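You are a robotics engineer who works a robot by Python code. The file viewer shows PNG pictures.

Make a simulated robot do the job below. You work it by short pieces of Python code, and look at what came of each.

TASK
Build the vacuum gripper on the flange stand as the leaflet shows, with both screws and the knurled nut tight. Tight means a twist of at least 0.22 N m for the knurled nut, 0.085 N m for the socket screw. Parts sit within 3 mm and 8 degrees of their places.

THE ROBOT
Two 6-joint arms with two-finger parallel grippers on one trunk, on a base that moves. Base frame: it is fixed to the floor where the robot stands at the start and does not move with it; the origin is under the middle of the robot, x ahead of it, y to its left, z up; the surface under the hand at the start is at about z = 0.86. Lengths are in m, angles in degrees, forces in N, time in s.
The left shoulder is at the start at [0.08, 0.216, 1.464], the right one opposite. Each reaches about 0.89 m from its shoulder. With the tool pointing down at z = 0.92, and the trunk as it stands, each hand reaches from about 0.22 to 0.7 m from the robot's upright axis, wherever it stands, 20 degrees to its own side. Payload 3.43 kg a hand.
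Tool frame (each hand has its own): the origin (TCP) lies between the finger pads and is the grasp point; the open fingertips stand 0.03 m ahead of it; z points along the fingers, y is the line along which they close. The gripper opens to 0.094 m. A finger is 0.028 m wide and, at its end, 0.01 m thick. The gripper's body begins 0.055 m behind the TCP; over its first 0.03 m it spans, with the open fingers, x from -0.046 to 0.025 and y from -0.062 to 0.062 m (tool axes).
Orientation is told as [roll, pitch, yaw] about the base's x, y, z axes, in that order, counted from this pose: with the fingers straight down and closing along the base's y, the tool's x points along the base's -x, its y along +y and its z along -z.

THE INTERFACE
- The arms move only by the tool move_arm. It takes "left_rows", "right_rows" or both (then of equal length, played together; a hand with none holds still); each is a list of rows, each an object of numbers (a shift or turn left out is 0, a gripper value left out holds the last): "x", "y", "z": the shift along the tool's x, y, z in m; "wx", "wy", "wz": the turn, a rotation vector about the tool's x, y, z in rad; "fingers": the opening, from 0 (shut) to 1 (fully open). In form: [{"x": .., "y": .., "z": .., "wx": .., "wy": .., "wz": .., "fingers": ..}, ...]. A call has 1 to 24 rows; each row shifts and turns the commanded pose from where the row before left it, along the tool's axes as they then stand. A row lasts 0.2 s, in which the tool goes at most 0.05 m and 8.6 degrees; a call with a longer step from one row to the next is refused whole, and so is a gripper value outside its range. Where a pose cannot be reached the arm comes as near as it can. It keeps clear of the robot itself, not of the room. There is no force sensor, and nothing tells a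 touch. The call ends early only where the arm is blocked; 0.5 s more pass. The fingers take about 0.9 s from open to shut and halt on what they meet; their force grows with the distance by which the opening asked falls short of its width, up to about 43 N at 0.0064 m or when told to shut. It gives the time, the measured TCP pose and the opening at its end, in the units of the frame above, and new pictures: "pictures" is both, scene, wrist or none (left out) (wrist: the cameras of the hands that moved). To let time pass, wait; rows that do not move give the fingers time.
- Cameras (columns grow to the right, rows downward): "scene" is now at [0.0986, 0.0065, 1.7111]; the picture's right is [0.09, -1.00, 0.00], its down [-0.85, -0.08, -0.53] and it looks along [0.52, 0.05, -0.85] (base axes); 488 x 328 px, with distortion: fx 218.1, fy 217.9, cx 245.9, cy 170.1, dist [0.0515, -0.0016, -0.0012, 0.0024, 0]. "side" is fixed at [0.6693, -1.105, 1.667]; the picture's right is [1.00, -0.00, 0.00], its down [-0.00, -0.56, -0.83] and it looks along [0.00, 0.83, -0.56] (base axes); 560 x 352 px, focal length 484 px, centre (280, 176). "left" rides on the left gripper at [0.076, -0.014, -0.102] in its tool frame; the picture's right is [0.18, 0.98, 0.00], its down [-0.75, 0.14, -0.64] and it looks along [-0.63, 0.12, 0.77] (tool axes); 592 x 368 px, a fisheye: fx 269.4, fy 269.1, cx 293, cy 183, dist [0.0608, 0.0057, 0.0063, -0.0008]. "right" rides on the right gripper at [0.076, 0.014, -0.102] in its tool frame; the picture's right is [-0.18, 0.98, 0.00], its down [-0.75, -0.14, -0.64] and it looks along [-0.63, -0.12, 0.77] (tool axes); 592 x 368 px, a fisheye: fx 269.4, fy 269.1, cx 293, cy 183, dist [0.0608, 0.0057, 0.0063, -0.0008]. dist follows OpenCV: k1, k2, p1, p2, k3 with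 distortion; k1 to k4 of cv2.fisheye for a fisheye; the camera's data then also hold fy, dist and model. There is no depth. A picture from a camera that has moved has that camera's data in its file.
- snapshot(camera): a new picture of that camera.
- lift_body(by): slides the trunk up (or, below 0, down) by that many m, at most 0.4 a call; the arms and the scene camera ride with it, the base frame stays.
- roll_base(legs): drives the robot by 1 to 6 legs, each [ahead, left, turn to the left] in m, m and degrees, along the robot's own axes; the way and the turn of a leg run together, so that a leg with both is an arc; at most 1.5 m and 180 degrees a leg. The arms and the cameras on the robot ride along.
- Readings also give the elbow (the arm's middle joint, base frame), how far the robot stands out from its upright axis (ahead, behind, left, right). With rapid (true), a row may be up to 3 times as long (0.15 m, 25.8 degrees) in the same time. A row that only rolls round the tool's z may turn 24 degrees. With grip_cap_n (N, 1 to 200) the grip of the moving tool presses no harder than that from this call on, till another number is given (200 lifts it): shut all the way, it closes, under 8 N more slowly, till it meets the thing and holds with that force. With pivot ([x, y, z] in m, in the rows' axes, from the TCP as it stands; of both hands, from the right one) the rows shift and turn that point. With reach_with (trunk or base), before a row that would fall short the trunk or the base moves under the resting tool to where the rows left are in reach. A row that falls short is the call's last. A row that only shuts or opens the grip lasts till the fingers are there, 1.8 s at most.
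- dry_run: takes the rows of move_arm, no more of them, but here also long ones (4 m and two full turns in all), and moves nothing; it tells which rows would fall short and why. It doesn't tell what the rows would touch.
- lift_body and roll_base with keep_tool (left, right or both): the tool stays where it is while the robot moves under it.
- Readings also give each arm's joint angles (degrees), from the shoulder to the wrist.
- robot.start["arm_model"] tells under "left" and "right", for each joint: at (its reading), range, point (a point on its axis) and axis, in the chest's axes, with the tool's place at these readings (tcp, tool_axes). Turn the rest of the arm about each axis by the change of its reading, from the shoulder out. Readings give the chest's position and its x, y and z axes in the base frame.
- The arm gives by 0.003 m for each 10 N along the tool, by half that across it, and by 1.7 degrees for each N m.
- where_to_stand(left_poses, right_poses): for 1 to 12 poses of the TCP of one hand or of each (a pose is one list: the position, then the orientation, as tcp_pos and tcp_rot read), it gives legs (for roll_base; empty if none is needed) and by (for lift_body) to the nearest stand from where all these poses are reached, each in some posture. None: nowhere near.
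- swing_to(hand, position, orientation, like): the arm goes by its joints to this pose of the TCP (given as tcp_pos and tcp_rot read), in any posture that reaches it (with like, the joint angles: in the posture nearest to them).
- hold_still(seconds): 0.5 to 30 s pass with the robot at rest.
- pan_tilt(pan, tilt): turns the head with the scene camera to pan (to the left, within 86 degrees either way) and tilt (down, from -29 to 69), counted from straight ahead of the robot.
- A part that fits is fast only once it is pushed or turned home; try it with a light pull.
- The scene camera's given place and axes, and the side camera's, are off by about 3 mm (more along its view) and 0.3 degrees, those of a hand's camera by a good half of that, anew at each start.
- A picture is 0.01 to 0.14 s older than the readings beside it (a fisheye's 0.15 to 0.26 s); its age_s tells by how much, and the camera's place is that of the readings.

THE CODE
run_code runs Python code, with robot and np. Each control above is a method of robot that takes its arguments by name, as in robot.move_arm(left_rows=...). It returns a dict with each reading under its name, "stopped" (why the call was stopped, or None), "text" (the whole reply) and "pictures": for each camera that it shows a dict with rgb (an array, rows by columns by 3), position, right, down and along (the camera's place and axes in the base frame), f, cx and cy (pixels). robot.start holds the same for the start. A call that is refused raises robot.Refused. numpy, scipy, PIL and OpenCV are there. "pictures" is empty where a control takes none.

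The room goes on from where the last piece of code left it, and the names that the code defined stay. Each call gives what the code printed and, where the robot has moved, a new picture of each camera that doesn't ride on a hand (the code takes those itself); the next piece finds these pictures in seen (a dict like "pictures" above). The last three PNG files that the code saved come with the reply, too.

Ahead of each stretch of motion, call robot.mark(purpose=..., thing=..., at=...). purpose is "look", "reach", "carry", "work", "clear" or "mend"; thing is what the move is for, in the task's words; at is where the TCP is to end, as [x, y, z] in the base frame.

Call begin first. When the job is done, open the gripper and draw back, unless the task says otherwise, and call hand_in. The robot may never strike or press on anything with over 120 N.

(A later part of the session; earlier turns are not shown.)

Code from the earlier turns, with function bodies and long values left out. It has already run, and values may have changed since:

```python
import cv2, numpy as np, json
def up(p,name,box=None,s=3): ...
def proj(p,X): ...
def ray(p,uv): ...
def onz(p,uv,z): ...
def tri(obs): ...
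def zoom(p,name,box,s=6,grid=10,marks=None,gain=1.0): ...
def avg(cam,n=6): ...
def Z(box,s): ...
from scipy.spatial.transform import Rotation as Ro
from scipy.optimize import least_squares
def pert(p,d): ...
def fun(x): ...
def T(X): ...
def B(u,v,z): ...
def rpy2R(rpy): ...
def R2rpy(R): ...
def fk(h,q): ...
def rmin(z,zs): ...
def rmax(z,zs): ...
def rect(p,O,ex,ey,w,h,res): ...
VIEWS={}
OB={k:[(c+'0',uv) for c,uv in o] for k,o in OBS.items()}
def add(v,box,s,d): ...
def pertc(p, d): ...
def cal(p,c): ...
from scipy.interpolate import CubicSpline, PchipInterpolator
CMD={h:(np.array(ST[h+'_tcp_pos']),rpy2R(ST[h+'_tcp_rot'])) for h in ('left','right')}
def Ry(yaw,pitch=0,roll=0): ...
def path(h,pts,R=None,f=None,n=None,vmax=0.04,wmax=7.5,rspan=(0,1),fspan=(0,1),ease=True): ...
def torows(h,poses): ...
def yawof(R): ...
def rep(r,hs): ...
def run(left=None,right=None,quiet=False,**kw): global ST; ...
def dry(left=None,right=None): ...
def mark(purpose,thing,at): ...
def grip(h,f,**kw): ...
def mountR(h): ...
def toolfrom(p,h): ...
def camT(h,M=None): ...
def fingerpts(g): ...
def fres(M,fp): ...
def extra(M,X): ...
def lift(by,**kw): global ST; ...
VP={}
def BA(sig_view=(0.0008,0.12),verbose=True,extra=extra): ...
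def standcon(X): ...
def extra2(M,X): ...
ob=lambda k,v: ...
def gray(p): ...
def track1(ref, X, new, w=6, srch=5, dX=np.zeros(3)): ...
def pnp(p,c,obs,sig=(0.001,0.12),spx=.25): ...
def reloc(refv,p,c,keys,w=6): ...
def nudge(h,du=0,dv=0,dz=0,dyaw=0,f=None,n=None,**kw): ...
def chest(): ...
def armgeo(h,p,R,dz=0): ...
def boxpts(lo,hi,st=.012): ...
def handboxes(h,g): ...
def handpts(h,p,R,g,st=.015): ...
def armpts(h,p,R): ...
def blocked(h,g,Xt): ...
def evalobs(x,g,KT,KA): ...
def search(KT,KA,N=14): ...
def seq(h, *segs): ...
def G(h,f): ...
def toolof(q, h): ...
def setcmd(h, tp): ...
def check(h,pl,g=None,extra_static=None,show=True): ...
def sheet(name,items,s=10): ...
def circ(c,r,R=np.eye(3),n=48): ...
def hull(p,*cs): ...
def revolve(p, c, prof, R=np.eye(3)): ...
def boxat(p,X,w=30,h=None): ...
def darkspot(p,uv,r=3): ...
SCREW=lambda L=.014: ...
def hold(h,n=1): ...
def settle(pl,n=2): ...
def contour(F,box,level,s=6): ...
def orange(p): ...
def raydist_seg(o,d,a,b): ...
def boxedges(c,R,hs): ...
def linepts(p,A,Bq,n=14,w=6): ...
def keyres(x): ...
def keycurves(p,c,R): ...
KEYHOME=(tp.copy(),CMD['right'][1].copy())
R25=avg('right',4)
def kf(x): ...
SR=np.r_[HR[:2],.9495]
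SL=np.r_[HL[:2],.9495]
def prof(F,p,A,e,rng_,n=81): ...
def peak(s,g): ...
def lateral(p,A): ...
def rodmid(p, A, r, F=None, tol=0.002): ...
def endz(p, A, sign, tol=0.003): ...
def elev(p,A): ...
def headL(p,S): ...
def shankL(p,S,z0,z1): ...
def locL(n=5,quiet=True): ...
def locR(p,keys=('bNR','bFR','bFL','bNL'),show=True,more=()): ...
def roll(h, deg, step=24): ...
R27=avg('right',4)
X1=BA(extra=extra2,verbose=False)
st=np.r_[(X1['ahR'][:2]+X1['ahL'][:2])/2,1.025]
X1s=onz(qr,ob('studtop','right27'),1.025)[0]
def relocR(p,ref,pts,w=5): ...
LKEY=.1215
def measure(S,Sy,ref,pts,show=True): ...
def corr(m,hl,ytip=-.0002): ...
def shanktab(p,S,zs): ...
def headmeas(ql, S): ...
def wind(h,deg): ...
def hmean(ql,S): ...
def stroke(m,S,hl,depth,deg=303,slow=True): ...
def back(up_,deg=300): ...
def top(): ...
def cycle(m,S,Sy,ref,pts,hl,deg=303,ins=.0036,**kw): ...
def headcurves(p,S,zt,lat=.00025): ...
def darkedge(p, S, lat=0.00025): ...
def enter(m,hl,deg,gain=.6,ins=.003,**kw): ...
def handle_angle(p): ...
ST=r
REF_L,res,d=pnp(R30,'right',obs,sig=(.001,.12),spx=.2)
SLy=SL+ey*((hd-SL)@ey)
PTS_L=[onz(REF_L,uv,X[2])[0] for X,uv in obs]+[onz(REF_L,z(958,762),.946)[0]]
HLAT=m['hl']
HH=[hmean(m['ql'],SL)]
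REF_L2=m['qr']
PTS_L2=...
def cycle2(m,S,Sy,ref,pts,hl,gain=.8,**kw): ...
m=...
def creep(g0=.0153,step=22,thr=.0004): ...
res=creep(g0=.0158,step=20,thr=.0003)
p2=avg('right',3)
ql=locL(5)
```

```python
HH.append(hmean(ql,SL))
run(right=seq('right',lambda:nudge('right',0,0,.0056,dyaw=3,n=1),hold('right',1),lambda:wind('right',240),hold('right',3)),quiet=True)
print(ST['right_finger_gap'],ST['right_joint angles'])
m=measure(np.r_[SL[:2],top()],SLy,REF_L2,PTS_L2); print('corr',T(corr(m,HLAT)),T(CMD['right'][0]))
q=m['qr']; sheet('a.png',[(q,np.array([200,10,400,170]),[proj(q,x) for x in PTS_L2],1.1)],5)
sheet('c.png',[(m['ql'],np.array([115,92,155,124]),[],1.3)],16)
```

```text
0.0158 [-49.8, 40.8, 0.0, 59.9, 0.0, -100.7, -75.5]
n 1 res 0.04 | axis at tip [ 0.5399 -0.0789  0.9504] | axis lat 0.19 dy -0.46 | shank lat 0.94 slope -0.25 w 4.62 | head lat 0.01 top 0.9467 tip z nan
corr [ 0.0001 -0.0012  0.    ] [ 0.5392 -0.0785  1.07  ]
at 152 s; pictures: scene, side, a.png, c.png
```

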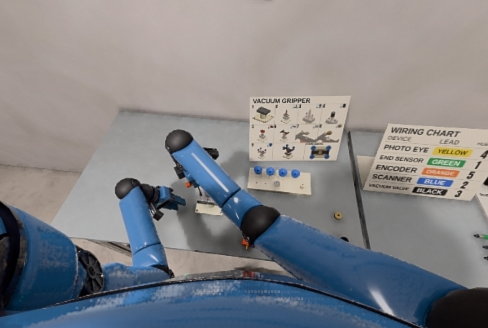

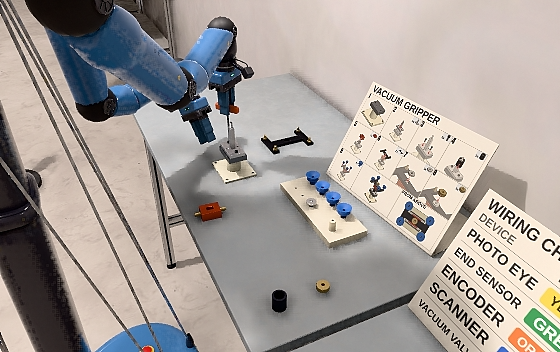

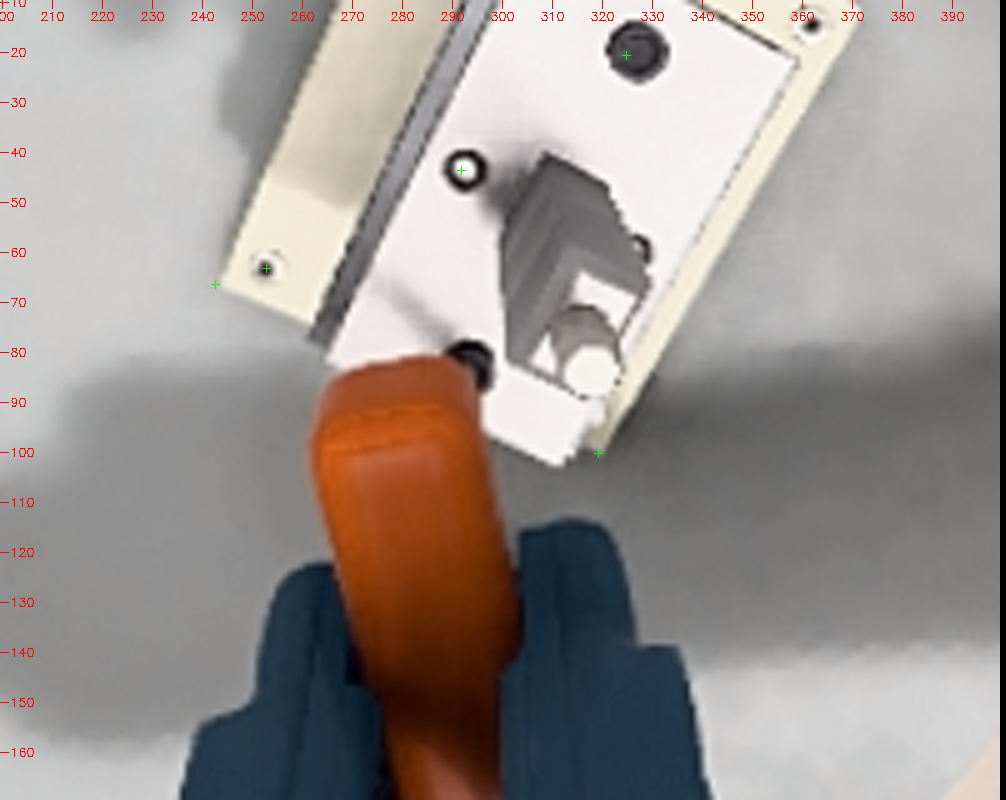

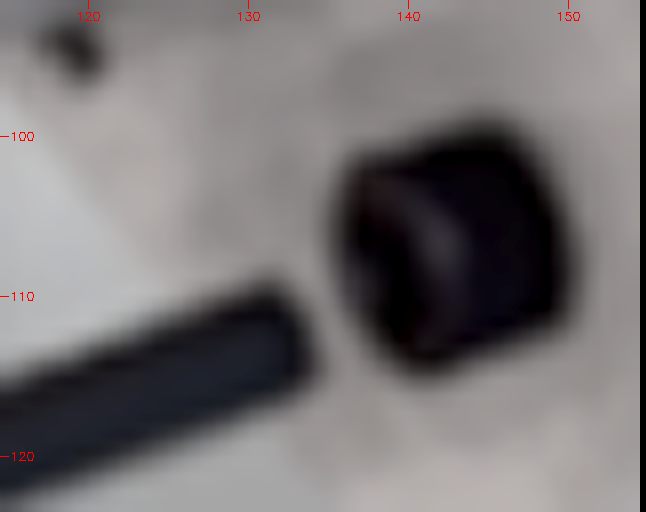

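```python
praw=avg('right',3); z=Z((200,10),5)
obs=[(X1['bFL'],darkspot(praw,z(266,268),2)),(X1['bNR'],darkspot(praw,z(811,24),2)),(X1['ahF'],z(465,170)),(X1s,z(592,369)),(np.r_[SR[:2],.944],z(637,51)),(X1['cFL'],z(219,287))]
q,res,d=pnp(praw,'right',obs,sig=(.001,.15),spx=.25); tp,tR=toolof(q,'right'); tip=tp+tR[:,2]*LKEY; print(res,T(tip),T(SLy),(tip-SL)@m['e'])
dep=np.cross(m['e'],[0,0,1]); d=m['e']*(HLAT-m['lat'])+dep*((SLy-tip)@dep); print('corr',T(d))
assert np.linalg.norm(d)<.002
d*=.8; depth=tip[2]-(top()-.003); print(depth)
p0,Rk=CMD['right']
r=run(right=seq('right',lambda:[(p0+d+[0,0,-.0002],Rk,None),(p0+d+[0,0,-depth*.5],Rk,None),(p0+d+[0,0,-depth],Rk,None)],lambda:roll('right',-20,10)))
res=creep(g0=.0158,step=15,thr=.0003); print(res)
run(right=hold('right',2)())
p2=avg('right',3); print(handle_angle(p2)); ql=locL(5); print(hmean(ql,SL),darkedge(ql,SL,0))
sheet('a.png',[(R27,np.array([240,60,340,220]),[],1.2),(p2,np.array([240,60,340,220]),[],1.2)],6)
```

```text
[ 0.31 -0.14 -0.41 -0.01  0.04 -0.13 -0.12  0.18  0.36  0.09 -0.22 -0.03] [ 0.5404 -0.0787  0.9497] [ 0.5394 -0.079   0.9495] 0.0007035484825200526
corr [-0.001  -0.0004  0.    ]
0.006237658286032843
right T [ 0.539  -0.08    1.0682] rot [0.0, -0.3, 131.6] gap 0.0158 err mm [ 0.5 -1.2  4.4] deg [0.2 0.2 0.5] q [-49.8, 40.5, 0.0, 59.7, 0.2, -100.0, -55.8]
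t 153.0 stopped None trunk [-0.835, 0.005]
j7 -40.7 gap 0.0158 t 153.6 lag 0.4
j7 -25.6 gap 0.0158 t 154.2 lag 0.4
j7 -10.5 gap 0.0158 t 154.9 lag 0.4
j7 4.3 gap 0.0158 t 155.4 lag 0.5
j7 19.8 gap 0.0158 t 156.0 lag 0.2
j7 34.4 gap 0.0158 t 156.6 lag 0.5
j7 49.4 gap 0.0158 t 157.3 lag 0.5
j7 64.6 gap 0.0158 t 157.9 lag 0.5
j7 79.5 gap 0.0158 t 158.6 lag 0.5
j7 94.4 gap 0.0158 t 159.2 lag 0.5
j7 109.6 gap 0.0158 t 159.9 lag 0.4
j7 124.4 gap 0.0158 t 160.4 lag 0.7
j7 139.4 gap 0.0158 t 160.9 lag 0.7
j7 154.1 gap 0.0159 t 161.5 lag 0.8
j7 167.4 gap 0.0161 t 162.0 lag 0.8
end
right T [ 0.5387 -0.0794  1.0636] rot [-0.3, 0.0, -91.5] gap 0.0161 err mm [ 0.3 -0.5 -0.2] deg [0.  0.3 0.8] q [-49.8, 40.6, 0.0, 59.1, 0.3, -99.8, 167.5]
t 162.4 stopped None trunk [-0.835, 0.005]
[-0.56 -0.07 15.76 -0.   -0.08 -2.11  0.17]
0.9465972555176747 0.9404773191099617
at 162 s; pictures: scene, side, a.png
```

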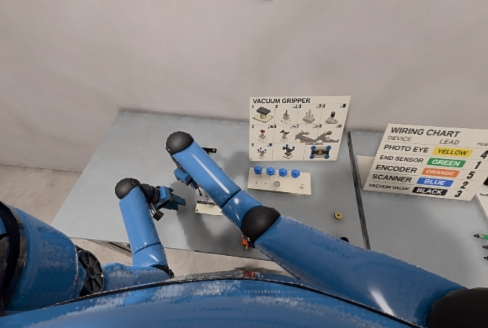

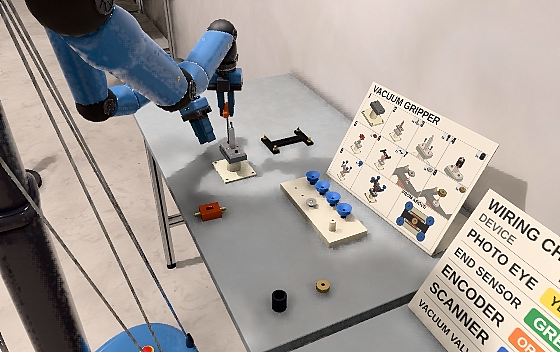

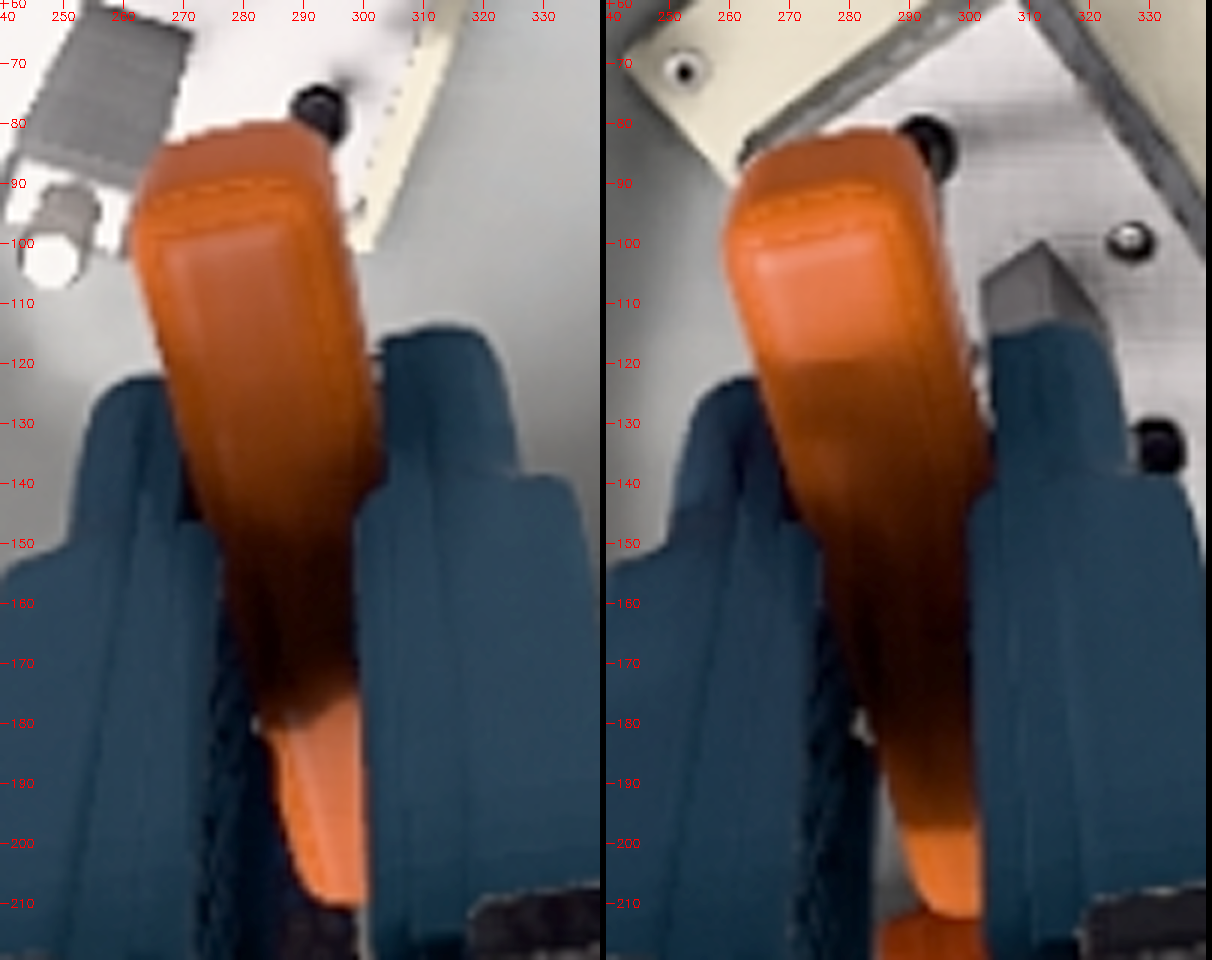

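```python
mark('carry','T-handle hex key',KEYHOME[0])
pl=seq('right',lambda:nudge('right',0,0,.001,dyaw=3.5,n=1),lambda:nudge('right',0,0,.004,dyaw=1,n=1),lambda:nudge('right',0,0,.01,n=1),hold('right',2))
run(right=pl,grip_cap_n=20)
praw=avg('right',3); ql=locL(5); print(handle_angle(praw))
q=cal(praw,'right'); obs=[(X1[k],darkspot(praw,proj(q,X1[k])[0],3)) for k in ('bFL','bNL')]
uv,sc=track1(REF_L,PTS_L[3],q,5); print(sc); obs.append((PTS_L[3],uv))
q,res,d=pnp(praw,'right',obs,sig=(.001,.15),spx=.25); tp,tR=toolof(q,'right'); tip=tp+tR[:,2]*LKEY; e=lateral(ql,SL)
sh=shankL(ql,SL,tip[2]+.002,tip[2]+.03); print(res,T(tip),'axis lat',(tip-SL)@e,'shank',sh,'x.e',tR[:,0]@e)
print('heads',headL(ql,np.r_[SL[:2],.946]),headL(ql,np.r_[SR[:2],.946]))
sheet('c.png',[(ql,np.array([70,25,170,135]),[],1.3)],10)
pl=path('right',[B(.562,-.092,1.083),B(.578,-.15,1.083),B(.625,-.38,1.07),np.r_[X1['keyhold'][:2],1.052]],Ry(115),wmax=8.4,ease=False)
print(len(pl),[round(yawof(p[1])) for p in pl])
```

```text
right T [ 0.5391 -0.0781  1.0785] rot [0.1, 0.0, -87.6] gap 0.015 err mm [ 0.7  0.8 -0.3] deg [ 0.  -0.1  0.2] q [-50.0, 40.6, 0.0, 61.8, -0.2, -102.2, 163.6]
t 163.9 stopped None trunk [-0.835, 0.005]
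[ 0.47 -0.03 16.11  0.04 -0.    0.1   0.04]
0.919593
[-0.05 -0.05  0.06 -0.34 -0.01  0.48] [ 0.5386 -0.0791  0.9593] axis lat -0.0007710741473412883 shank (np.float64(0.0002416788152172736), np.float64(-0.5474727350208618), np.float64(0.004763144780498977), np.int64(25), np.float64(5.018579531684092e-05)) x.e 0.9713043953289212
heads (np.float64(0.0001851341804546434), np.float64(0.009128287944568447), np.float64(0.9465600544985437)) (np.float64(0.00048764400778202694), np.float64(0.009075426164975867), np.float64(0.9460561602118696))
19 [-96, -104, -113, -121, -129, -137, -146, -154, -162, -171, -179, 173, 165, 156, 148, 140, 132, 123, 115]
at 164 s; pictures: scene, side, c.png
```

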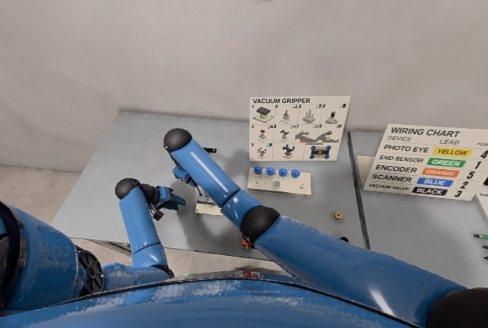

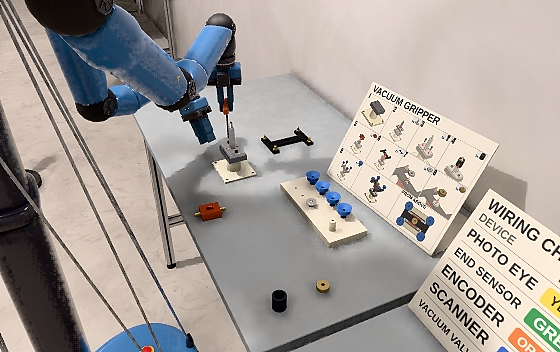

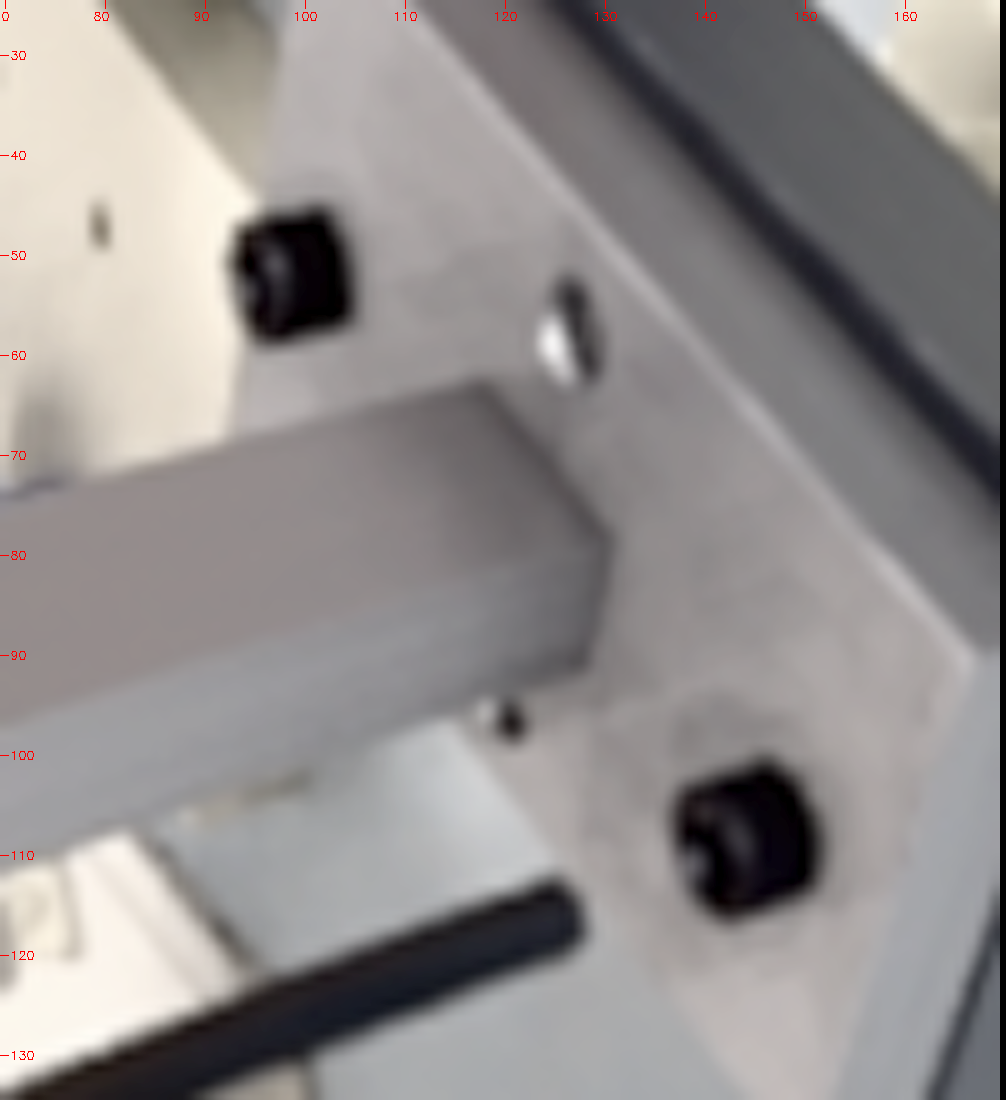

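```python
def pathy(h,pts,dyaw,vmax=.04,wmax=8.4,rspan=(0,1),ease=.65):
    # upright tool: a path with a stated change of yaw (it may pass 180)
    p0,Rs=CMD[h]; y0=yawof(Rs); P_=np.vstack([p0]+list(pts)); seg=np.linalg.norm(np.diff(P_,axis=0),axis=1); s=np.r_[0,np.cumsum(seg)]; s/=s[-1]
    sp=PchipInterpolator(s,P_)
    for n in range(2,100):
        t=np.arange(0,n+1)/n; x=(1-ease)*t+ease*t*t*(3-2*t); a=np.clip((t-rspan[0])/(rspan[1]-rspan[0]),0,1)*dyaw; Q=sp(x)
        if np.linalg.norm(np.diff(Q,axis=0),axis=1).max()<=vmax and np.abs(np.diff(a)).max()<=wmax: break
    return [(Q[i],Ry(y0+a[i]),None) for i in range(1,n+1)]
dy=115-yawof(CMD['right'][1]); print(dy)
kh=X1['keyhold']
pl=pathy('right',[B(.562,-.092,1.083),B(.578,-.15,1.083),B(.625,-.38,1.07),np.r_[kh[:2],1.05]],dy,wmax=8.5)
check('right',pl,g=.015,show=False); print(len(pl))
sh_cl=min(np.max(np.abs(T(p)[:2]-[.5386,-.1095])-[.006,.009]) for p,_,_ in pl); print('shank to post',sh_cl); assert sh_cl>.009
run(right=settle(pl,3))
R31=avg('right',4); S31=avg('side',6)
q=reloc('right22',R31,'right',['trayNR','trayFR','ch4','sh2','ch2'],6)
tp,tR=toolof(q,'right'); print(T(tp),R2rpy(tR))
sheet('a.png',[(q,np.array([275,62,310,97]),[],1.5),(q,np.array([275,62,310,97]),[proj(q,circ(kh,.0029)),proj(q,circ(tp+tR@[.0009,-.0002,LKEY],.0023))],1.5),(R25,np.array([275,62,310,97]),[],1.5)],13)
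zoom(S31,'b.png',(315,190,350,235),16,10)
```

```text
202.79999999999995
rows 24 min other hand 0.067 static 0.025; j6 max 114 D max 0.624
24
shank to post 0.012484113443377376
right T [ 0.654  -0.4997  1.0491] rot [-0.2, -0.2, 115.3] gap 0.015 err mm [ 3.8  0.9 -0.9] deg [ 0.3 -0.1  0.3] q [-2.9, 22.8, 0.0, 86.8, 0.2, -109.3, -86.2]
t 170.3 stopped None trunk [-0.835, 0.005]
lost sh2 0.27
lost ch2 0.6
right res [ 0.01  0.02  0.15  0.06 -0.13 -0.04] d mm [0.3 0.4 0.9] [-0.06  0.02  0.04]
[ 0.6541 -0.4995  1.0507] [ -0.2157  -0.151  115.2801]
at 170 s; pictures: scene, side, a.png, b.png
```

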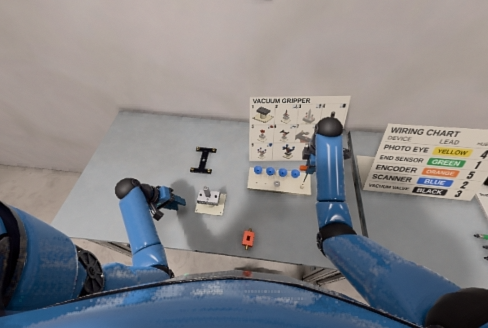

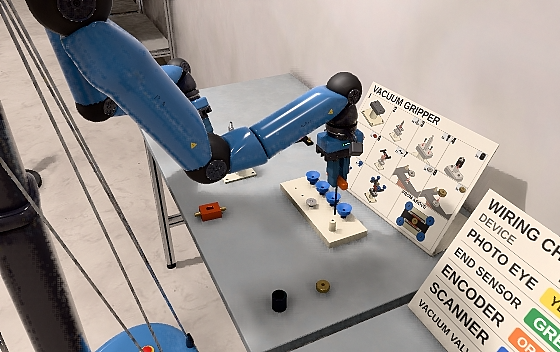

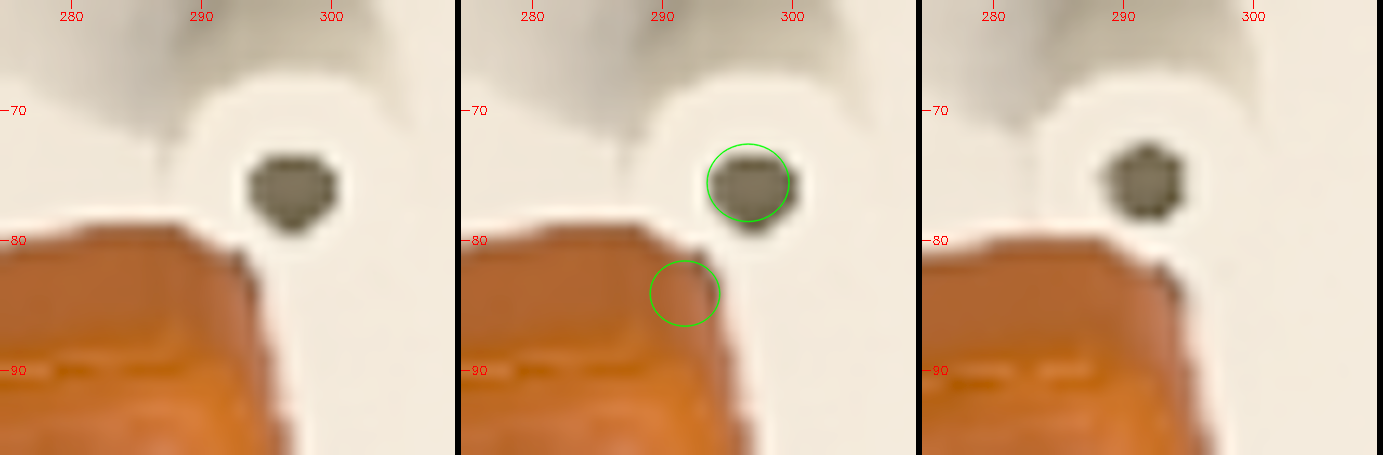

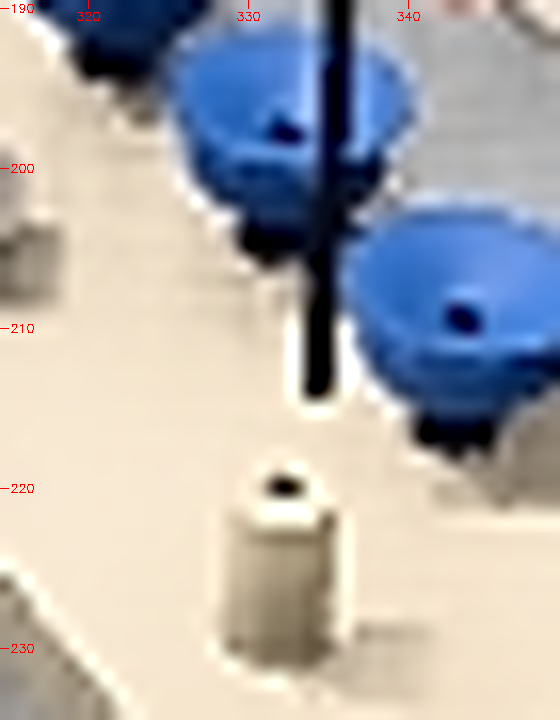

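```python
def hitz(c,uv,z): return onz(c,uv,z)[0]
hole=onz(q,(297.0,76.0),kh[2])[0]; tipT=hitz(camT('right'),(291.7,83.4),LKEY); print(T(hole),tipT)
tip=tp+tR@tipT; d=hole-tip; print(T(d)); setcmd('right',tp)
REFK=q; PK=[X1['trayNR'],X1['trayFR'],onz(q,proj(q,X1['ch4'])[0],X1['ch4'][2])[0]]
run(right=settle(path('right',[tp+[d[0],d[1],d[2]+.005]],n=3),3))
for it in range(2):
    praw=avg('right',4); q2,n,mx=relocR(praw,REFK,PK,6); tp,tR=toolof(q2,'right'); tip=tp+tR@tipT; d=hole-tip; print(n,mx,T(d))
    if np.linalg.norm(d[:2])<.0005: break
    if it==0: run(right=settle(path('right',[CMD['right'][0]+[d[0]*.9,d[1]*.9,-.002]],n=1),2))
sheet('a.png',[(q2,np.array([275,62,310,97]),[],1.5),(q2,np.array([275,62,310,97]),[proj(q2,circ(hole,.0029)),proj(q2,circ(tip,.0023))],1.5)],13)
S32=avg('side',6); zoom(S32,'b.png',(315,190,350,235),16,10)
```

```text
[ 0.6499 -0.5002  0.9093] [ 0.0015 -0.0001  0.1215]
[-0.0047  0.0005 -0.0199]
right T [ 0.6478 -0.4973  1.0353] rot [-0.2, -0.2, 115.3] gap 0.015 err mm [-1.6  1.7 -0.5] deg [ 0.3 -0.1  0.3] q [-3.1, 21.4, 0.0, 86.4, 0.2, -107.5, -86.0]
t 171.6 stopped None trunk [-0.835, 0.005]
3 0.11 [ 0.0011 -0.0008 -0.0061]
right T [ 0.6509 -0.4989  1.0341] rot [-0.2, -0.2, 115.3] gap 0.015 err mm [0.6 0.8 0.3] deg [ 0.3 -0.1  0.3] q [-2.9, 21.6, 0.0, 85.7, 0.2, -107.0, -86.1]
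t 172.3 stopped None trunk [-0.835, 0.005]
3 0.22 [-0.0005  0.     -0.0044]
at 172 s; pictures: scene, side, a.png, b.png
```

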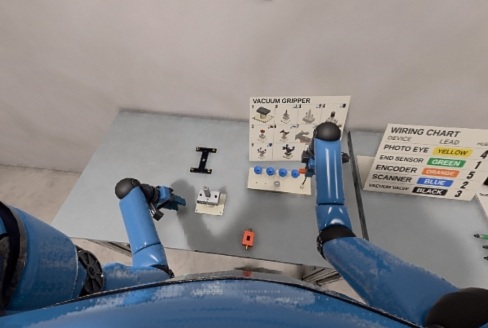

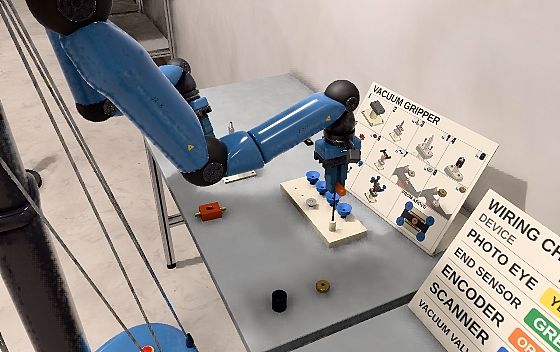

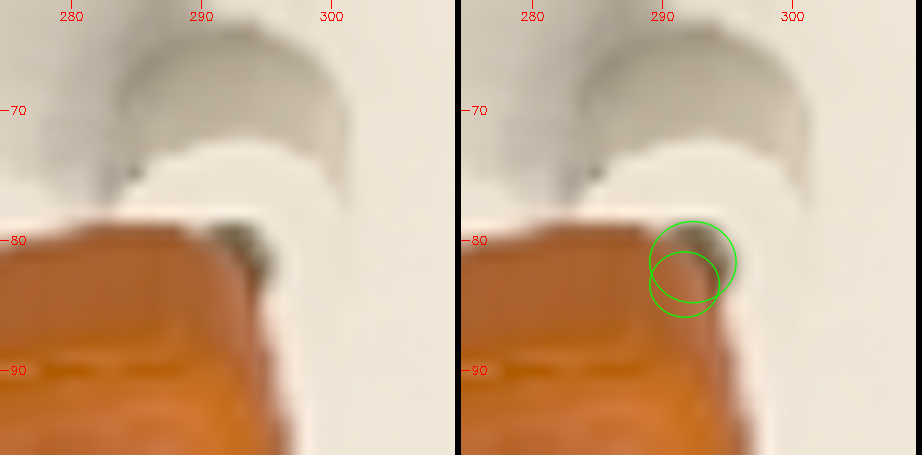

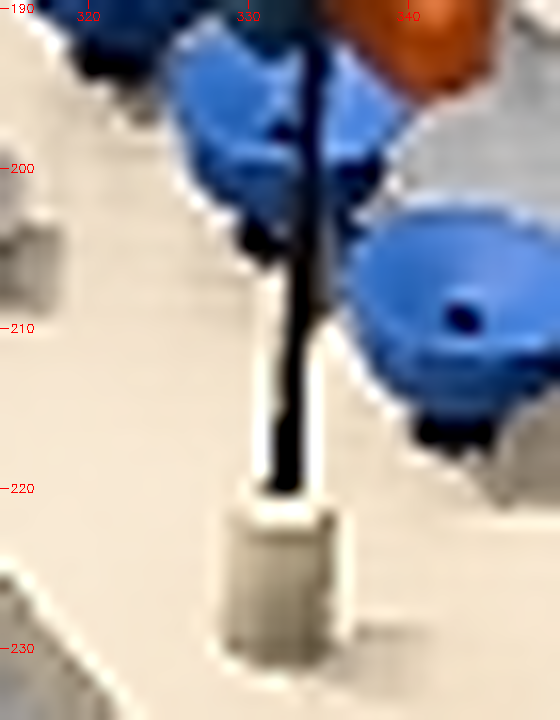

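```python
z_now=tp[2]
r=run(right=settle(nudge('right',-.0003,0,-.009,n=3),1))
if r['right_tcp_pos'][2]-CMD['right'][0][2]<.002:
    r=run(right=settle(nudge('right',0,0,1.0036-z_now+.009,n=4),2))
    praw=avg('right',3); print(handle_angle(praw)); S32=avg('side',6); zoom(S32,'b.png',(305,160,365,240),12,10)
```

```text
right T [ 0.6488 -0.5006  1.0242] rot [-0.2, -0.2, 115.3] gap 0.015 err mm [-1.2 -0.9 -0.6] deg [ 0.3 -0.1  0.3] q [-2.8, 21.2, 0.0, 84.7, 0.2, -105.6, -86.2]
t 173.2 stopped None trunk [-0.835, 0.005]
right T [ 0.6498 -0.5003  1.0042] rot [-0.3, -0.1, 115.3] gap 0.015 err mm [-0.2 -0.6  2. ] deg [ 0.2 -0.2  0.3] q [-2.8, 20.8, 0.0, 81.4, 0.1, -102.0, -86.2]
t 174.5 stopped None trunk [-0.835, 0.005]
[ 0.64 -0.04 16.08  0.01 -0.06  0.74  0.08]
at 175 s; pictures: scene, side, b.png
```

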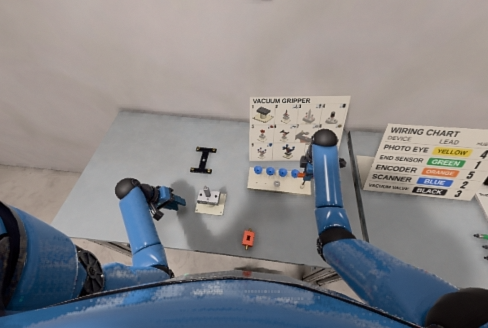

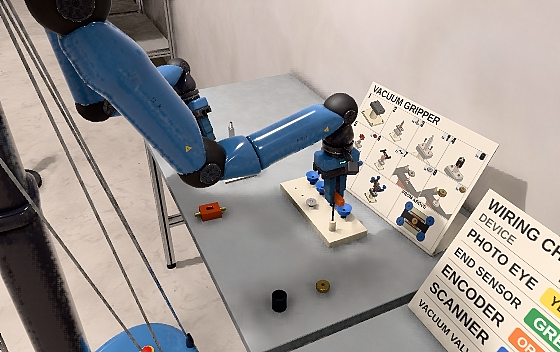

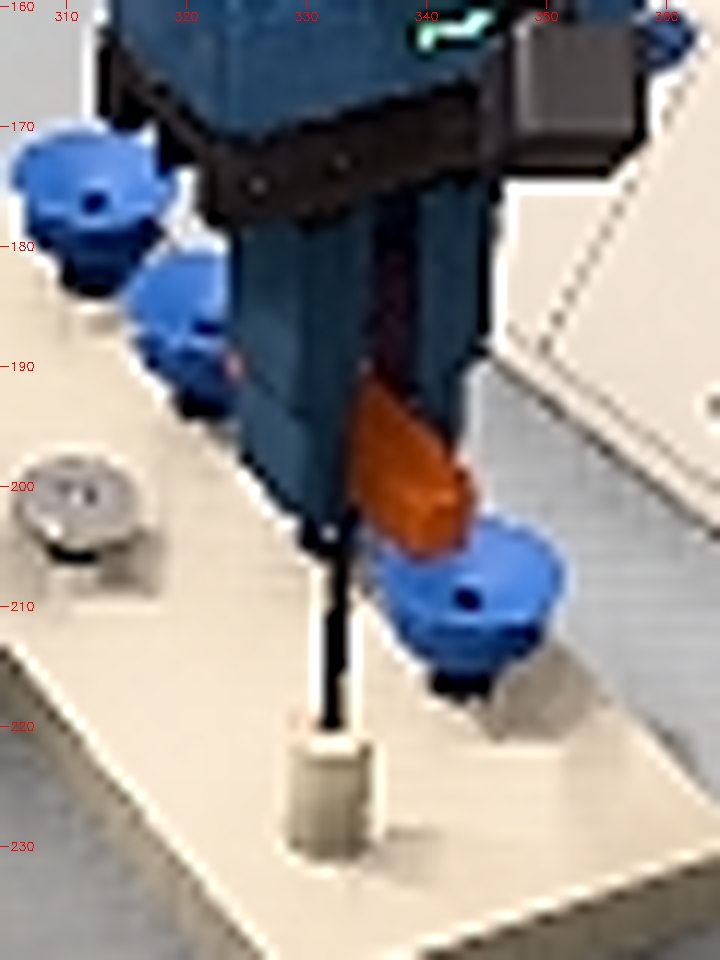

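```python
print(T(X1['slv']),T(X1['nut']))
mark('clear','T-handle hex key',CMD['right'][0]+[0,0,.045])
run(right=seq('right',G('right',.42),lambda:path('right',[CMD['right'][0]+[0,0,.042]],n=3)),quiet=True)
sv=X1['slv']
mark('reach','spacer sleeve',np.r_[sv[:2],.902])
pl=path('right',[B(.59,-.545,1.04),B(.47,-.63,.99),np.r_[sv[:2],.95]],Ry(115),vmax=.042)
pl=[(p,R,.6 if i==2 else None) for i,(p,R,f) in enumerate(pl)]
check('right',pl,show=False); dry(right=pl)
run(right=settle(pl,2))
R33=avg('right',4); S33=avg('side',4); VIEWS['right33']=('right',R33)
up(R33,'right.png',None,2); zoom(R33,'a.png',(245,70,345,190),9,10,gain=1.8)
```

```text
[ 0.4318 -0.6498  0.8957] [ 0.539  -0.648   0.8758]
rows 10 min other hand 0.342 static 0.348; j6 max 113 D max 0.532
every row is in reach
right T [ 0.4298 -0.6523  0.9481] rot [-0.2, -0.1, 115.3] gap 0.056 err mm [-2.  -2.4 -1.9] deg [ 0.2 -0.1  0.3] q [25.7, -10.8, 0.0, 109.7, 0.2, -98.8, -114.8]
t 178.7 stopped None trunk [-0.835, 0.005]
at 179 s; pictures: scene, side, right.png, a.png
```

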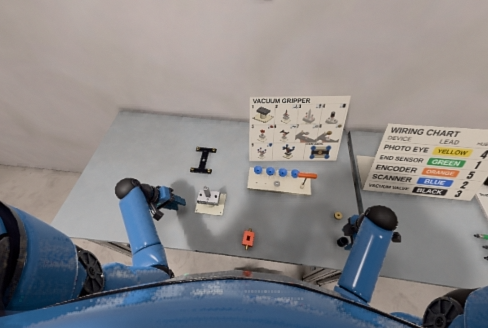

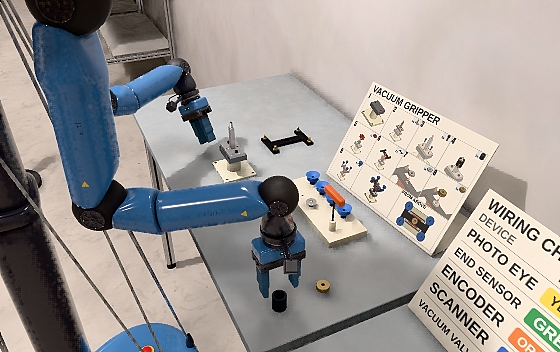

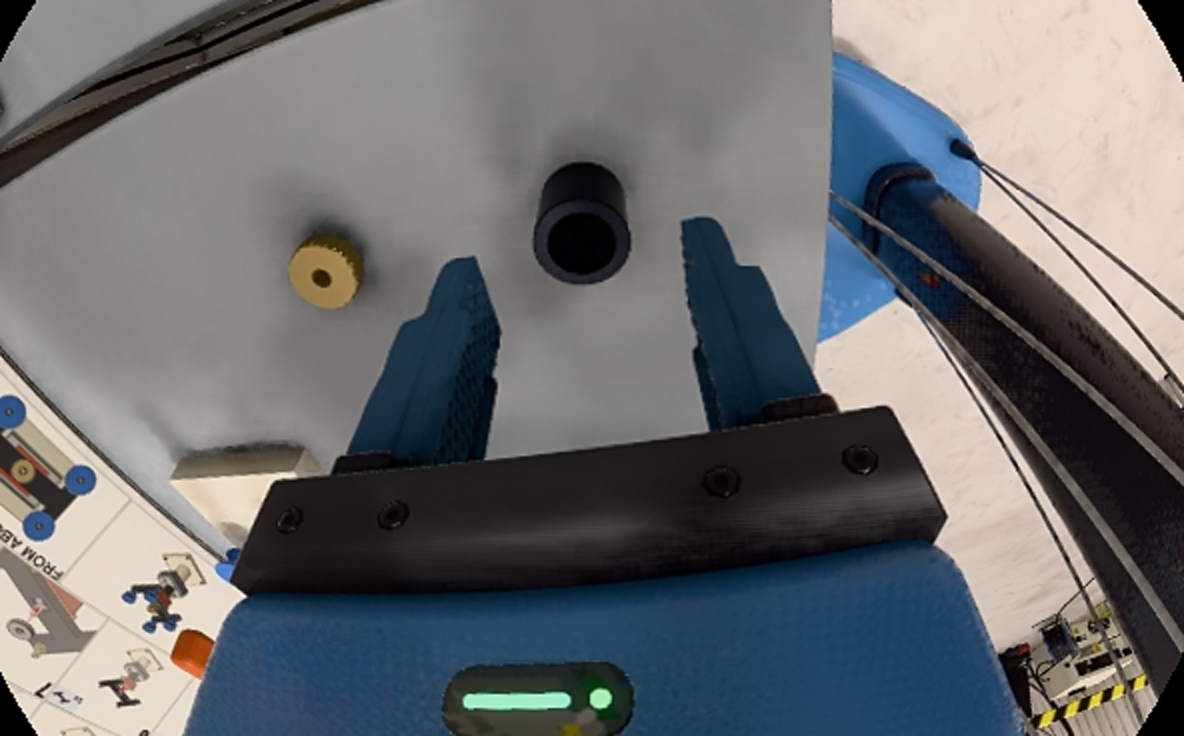

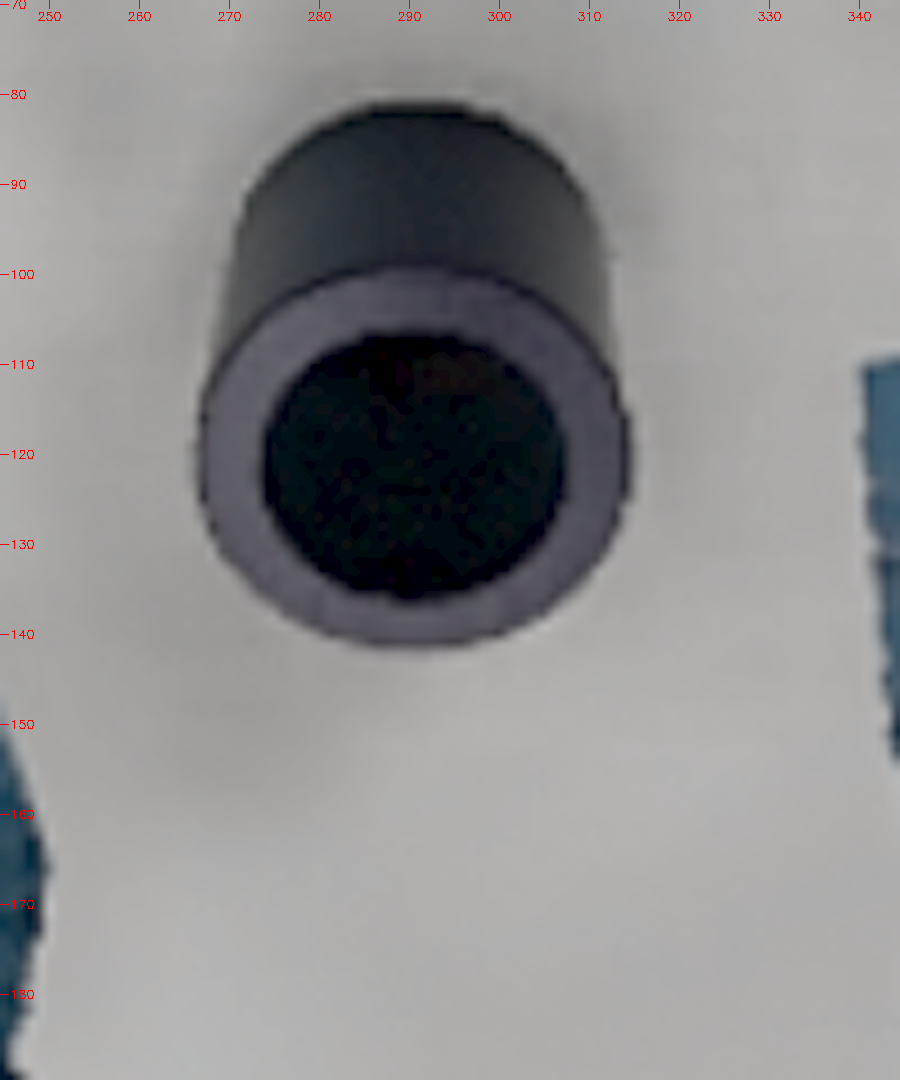

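```python
def sdist(H,C):
    H=np.asarray(H,float); a=H[:-1]; e=H[1:]-a; n=np.c_[e[:,1],-e[:,0]]; L=np.linalg.norm(n,axis=1); ok=L>1e-6; n=n[ok]/L[ok,None]; a=a[ok]
    if ((a.mean(0)-a)*n).sum(1).mean()>0: n=-n
    return ((C[:,None,:]-a[None])*n[None]).sum(2).max(1)
def hull64(p,*cs):
    from scipy.spatial import ConvexHull
    q=proj(p,np.vstack(cs)); h=q[ConvexHull(q).vertices]; return np.vstack([h,h[:1]])
ZT=.8625
q=cal(R33,'right')
Co=contour(-gray(R33),(255,74,325,150),-75); Ci=contour(-gray(R33),(270,102,312,139),-18)
def f(x):
    c=np.r_[x[:2],0]; return np.r_[sdist(hull64(q,circ(c+[0,0,ZT],x[3]),circ(c+[0,0,x[2]],x[3])),Co),sdist(hull64(q,circ(c+[0,0,x[2]],x[4])),Ci)]/.2
s=least_squares(f,np.r_[sv[:2],.896,.0155,.011],x_scale=1e-3,loss='soft_l1'); SV=s.x; print(T(SV[:3]),SV[3:]*2,SV[2]-ZT,np.sqrt(np.mean(s.fun**2)))
tp,tR=toolof(q,'right'); print(T(tp),tR.T@(SV[:3]-tp))
sheet('a.png',[(q,np.array([255,74,325,150]),revolve(q,np.r_[SV[:2],ZT],[[(SV[3],0),(SV[3],SV[2]-ZT)],[(SV[4],SV[2]-ZT)]]),1.6),(q,np.array([135,105,195,165]),[],1.3)],10)
# the post, from the earlier close view
qq=VP['left3']; z=Z((215,60),7); zt=X1['phR'][2]
pp=onz(qq,[z(449,294),z(645,326)],zt); pc=(X1['phR']+X1['phL'])/2; e=pp[1]-pp[0]; print('post width',np.linalg.norm(e),'depth',2*np.linalg.norm((pp.mean(0)-pc)[:2]))
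```

```text
[ 0.4315 -0.651   0.899 ] [0.0312 0.022 ] 0.03647155194720397 1.199824218234913
[ 0.4306 -0.6504  0.9493] [ 0.0007 -0.0008  0.0504]
post width 0.018180850246985746 depth 0.011021009880700566
at 179 s; pictures: a.png
```

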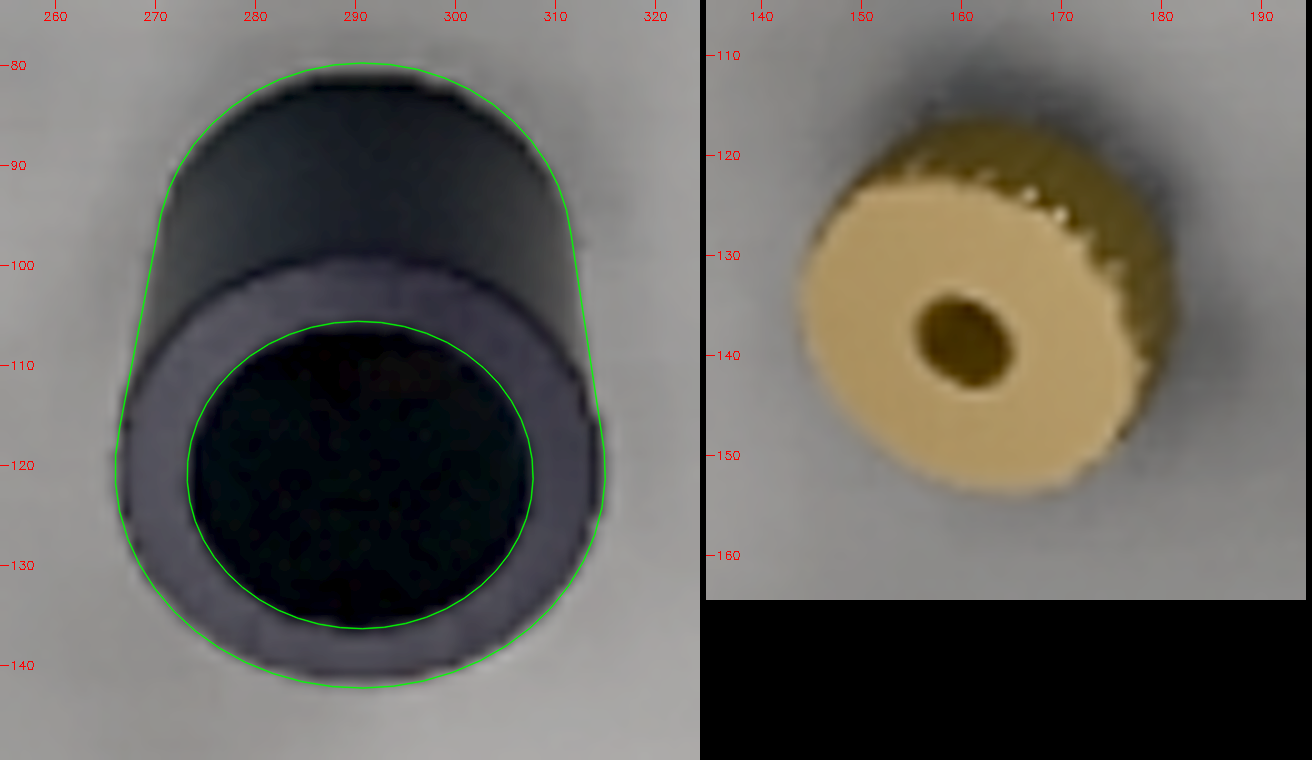

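```python
OB.setdefault('nut',[]); add('right33',(135,105),10,dict(nut=(963-706,340)))
setcmd('right',tp)
tgt=np.r_[SV[:2],.902]
run(right=settle(path('right',[tgt+[0,0,.02],tgt],Ry(115),n=4),2))
R34=avg('right',3)
def sleeveT(p,z0=None):
    c=camT('right'); Ci=contour(-gray(p),(262,130,322,195),-18); Co=contour(-gray(p),(258,95,326,150),-75); Co=Co[(Co[:,1]<113)&(np.abs(Co[:,0]-291)<19)]
    def f(x):
        R=Ro.from_euler('xyz',[0,x[3],0],degrees=True).as_matrix(); t=x[:3]
        return np.r_[sdist(hull64(c,circ(t,SV[4],R)),Ci)/.25,sdist(hull64(c,circ(t+R[:,2]*(SV[2]-ZT),SV[3],R)),Co)/.25,x[3]/.5]
    s=least_squares(f,np.array([0,0,.003,0.]),x_scale=[1e-3]*3+[1],loss='soft_l1'); return s.x,np.sqrt(np.mean(s.fun**2))
xs,e=sleeveT(R34); print(xs*[1e3,1e3,1e3,1],e)
c=dict(camT('right')); c['rgb']=R34['rgb']
sheet('a.png',[(c,np.array([235,85,350,205]),revolve(c,xs[:3],[[(SV[3],0),(SV[3],SV[2]-ZT)],[(SV[4],0)]]),1.6)],8)
```

```text
right T [ 0.4328 -0.6527  0.9026] rot [-0.2, -0.1, 115.4] gap 0.056 err mm [ 1.2 -1.6  0.6] deg [ 0.2 -0.1  0.4] q [25.7, -10.2, 0.0, 101.0, 0.2, -90.7, -114.8]
t 180.0 stopped None trunk [-0.835, 0.005]
[ 22.787    5.5557 -24.3804 -17.735 ] 8.922604534416697
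at 180 s; pictures: scene, side, a.png
```

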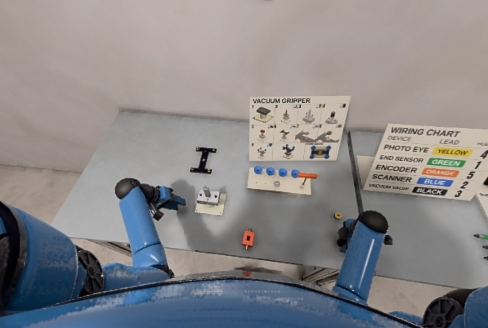

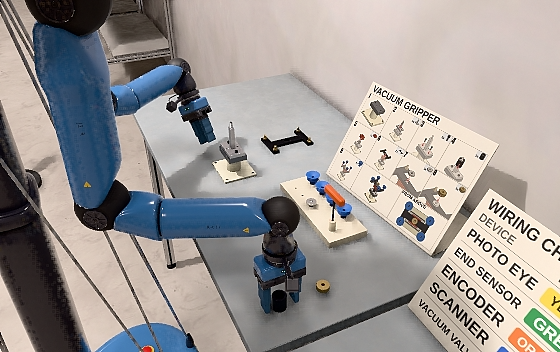

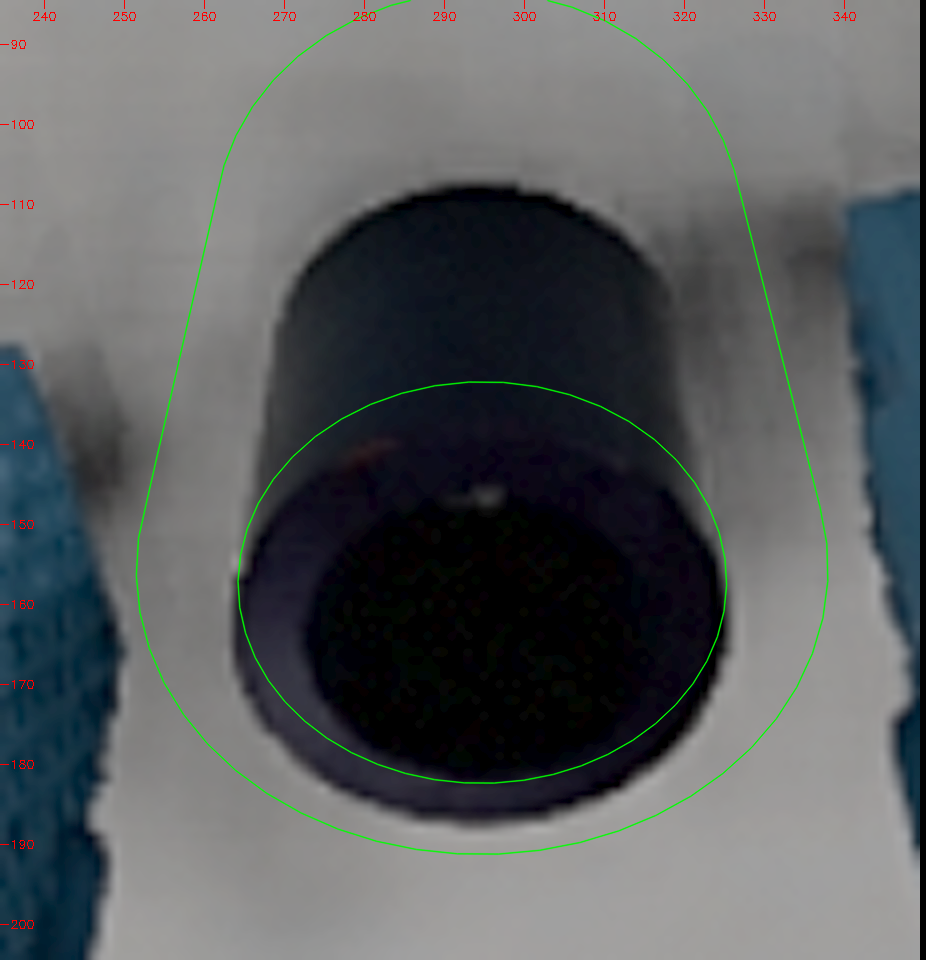

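```python
HS=SV[2]-ZT
def sleeveT(p,sel=None,lev=-55):
    c=camT('right'); Co=contour(-gray(p),(258,100,330,195),lev)
    if sel is not None: Co=Co[sel(Co)]
    def f(x):
        R=Ro.from_euler('xyz',[0,x[3],0],degrees=True).as_matrix(); t=x[:3]
        return np.r_[sdist(hull64(c,circ(t,SV[3]+x[4],R),circ(t+R[:,2]*HS,SV[3]+x[4],R)),Co)/.25,x[3]/.3,x[4]/.0001,(x[2]-.0035)/.001]
    s=least_squares(f,np.array([0,0,.003,0.,0]),x_scale=[1e-3]*3+[1,1e-3],loss='soft_l1'); return s.x,np.sqrt(np.mean(s.fun**2))
xs,e=sleeveT(R34); print(xs*[1e3,1e3,1e3,1,1e3],e)
assert e<2 and abs(xs[1])<.003
Rk=CMD['right'][1]
run(right=seq('right',lambda:path('right',[CMD['right'][0]+Rk@[xs[0]*.8,xs[1]*.8,0]],n=1),G('right',0.0)),grip_cap_n=15)
R35=avg('right',3)
POST=np.r_[(X1s[:2]+st[:2])/2,1.025]; print(T(POST))
mark('carry','spacer sleeve',np.r_[POST[:2],.98])
pl=path('right',[CMD['right'][0]+[0,0,.03],B(.46,-.52,1.0),B(.515,-.27,1.06),B(.535,-.15,1.078),np.r_[POST[:2],1.074]],Ry(115),vmax=.045)
o=check('right',pl,g=.031)
```

```text
[-3.5951  0.8392  9.5651 -0.4766  0.6513] 9.410911994783904
Traceback (most recent call last):
  File "code86", line 11, in <module>
    assert e<2 and abs(xs[1])<.003
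           ^^^^^^^^^^^^^^^^^^^^^^^
AssertionError
at 180 s; pictures: none, as the robot has not moved
```

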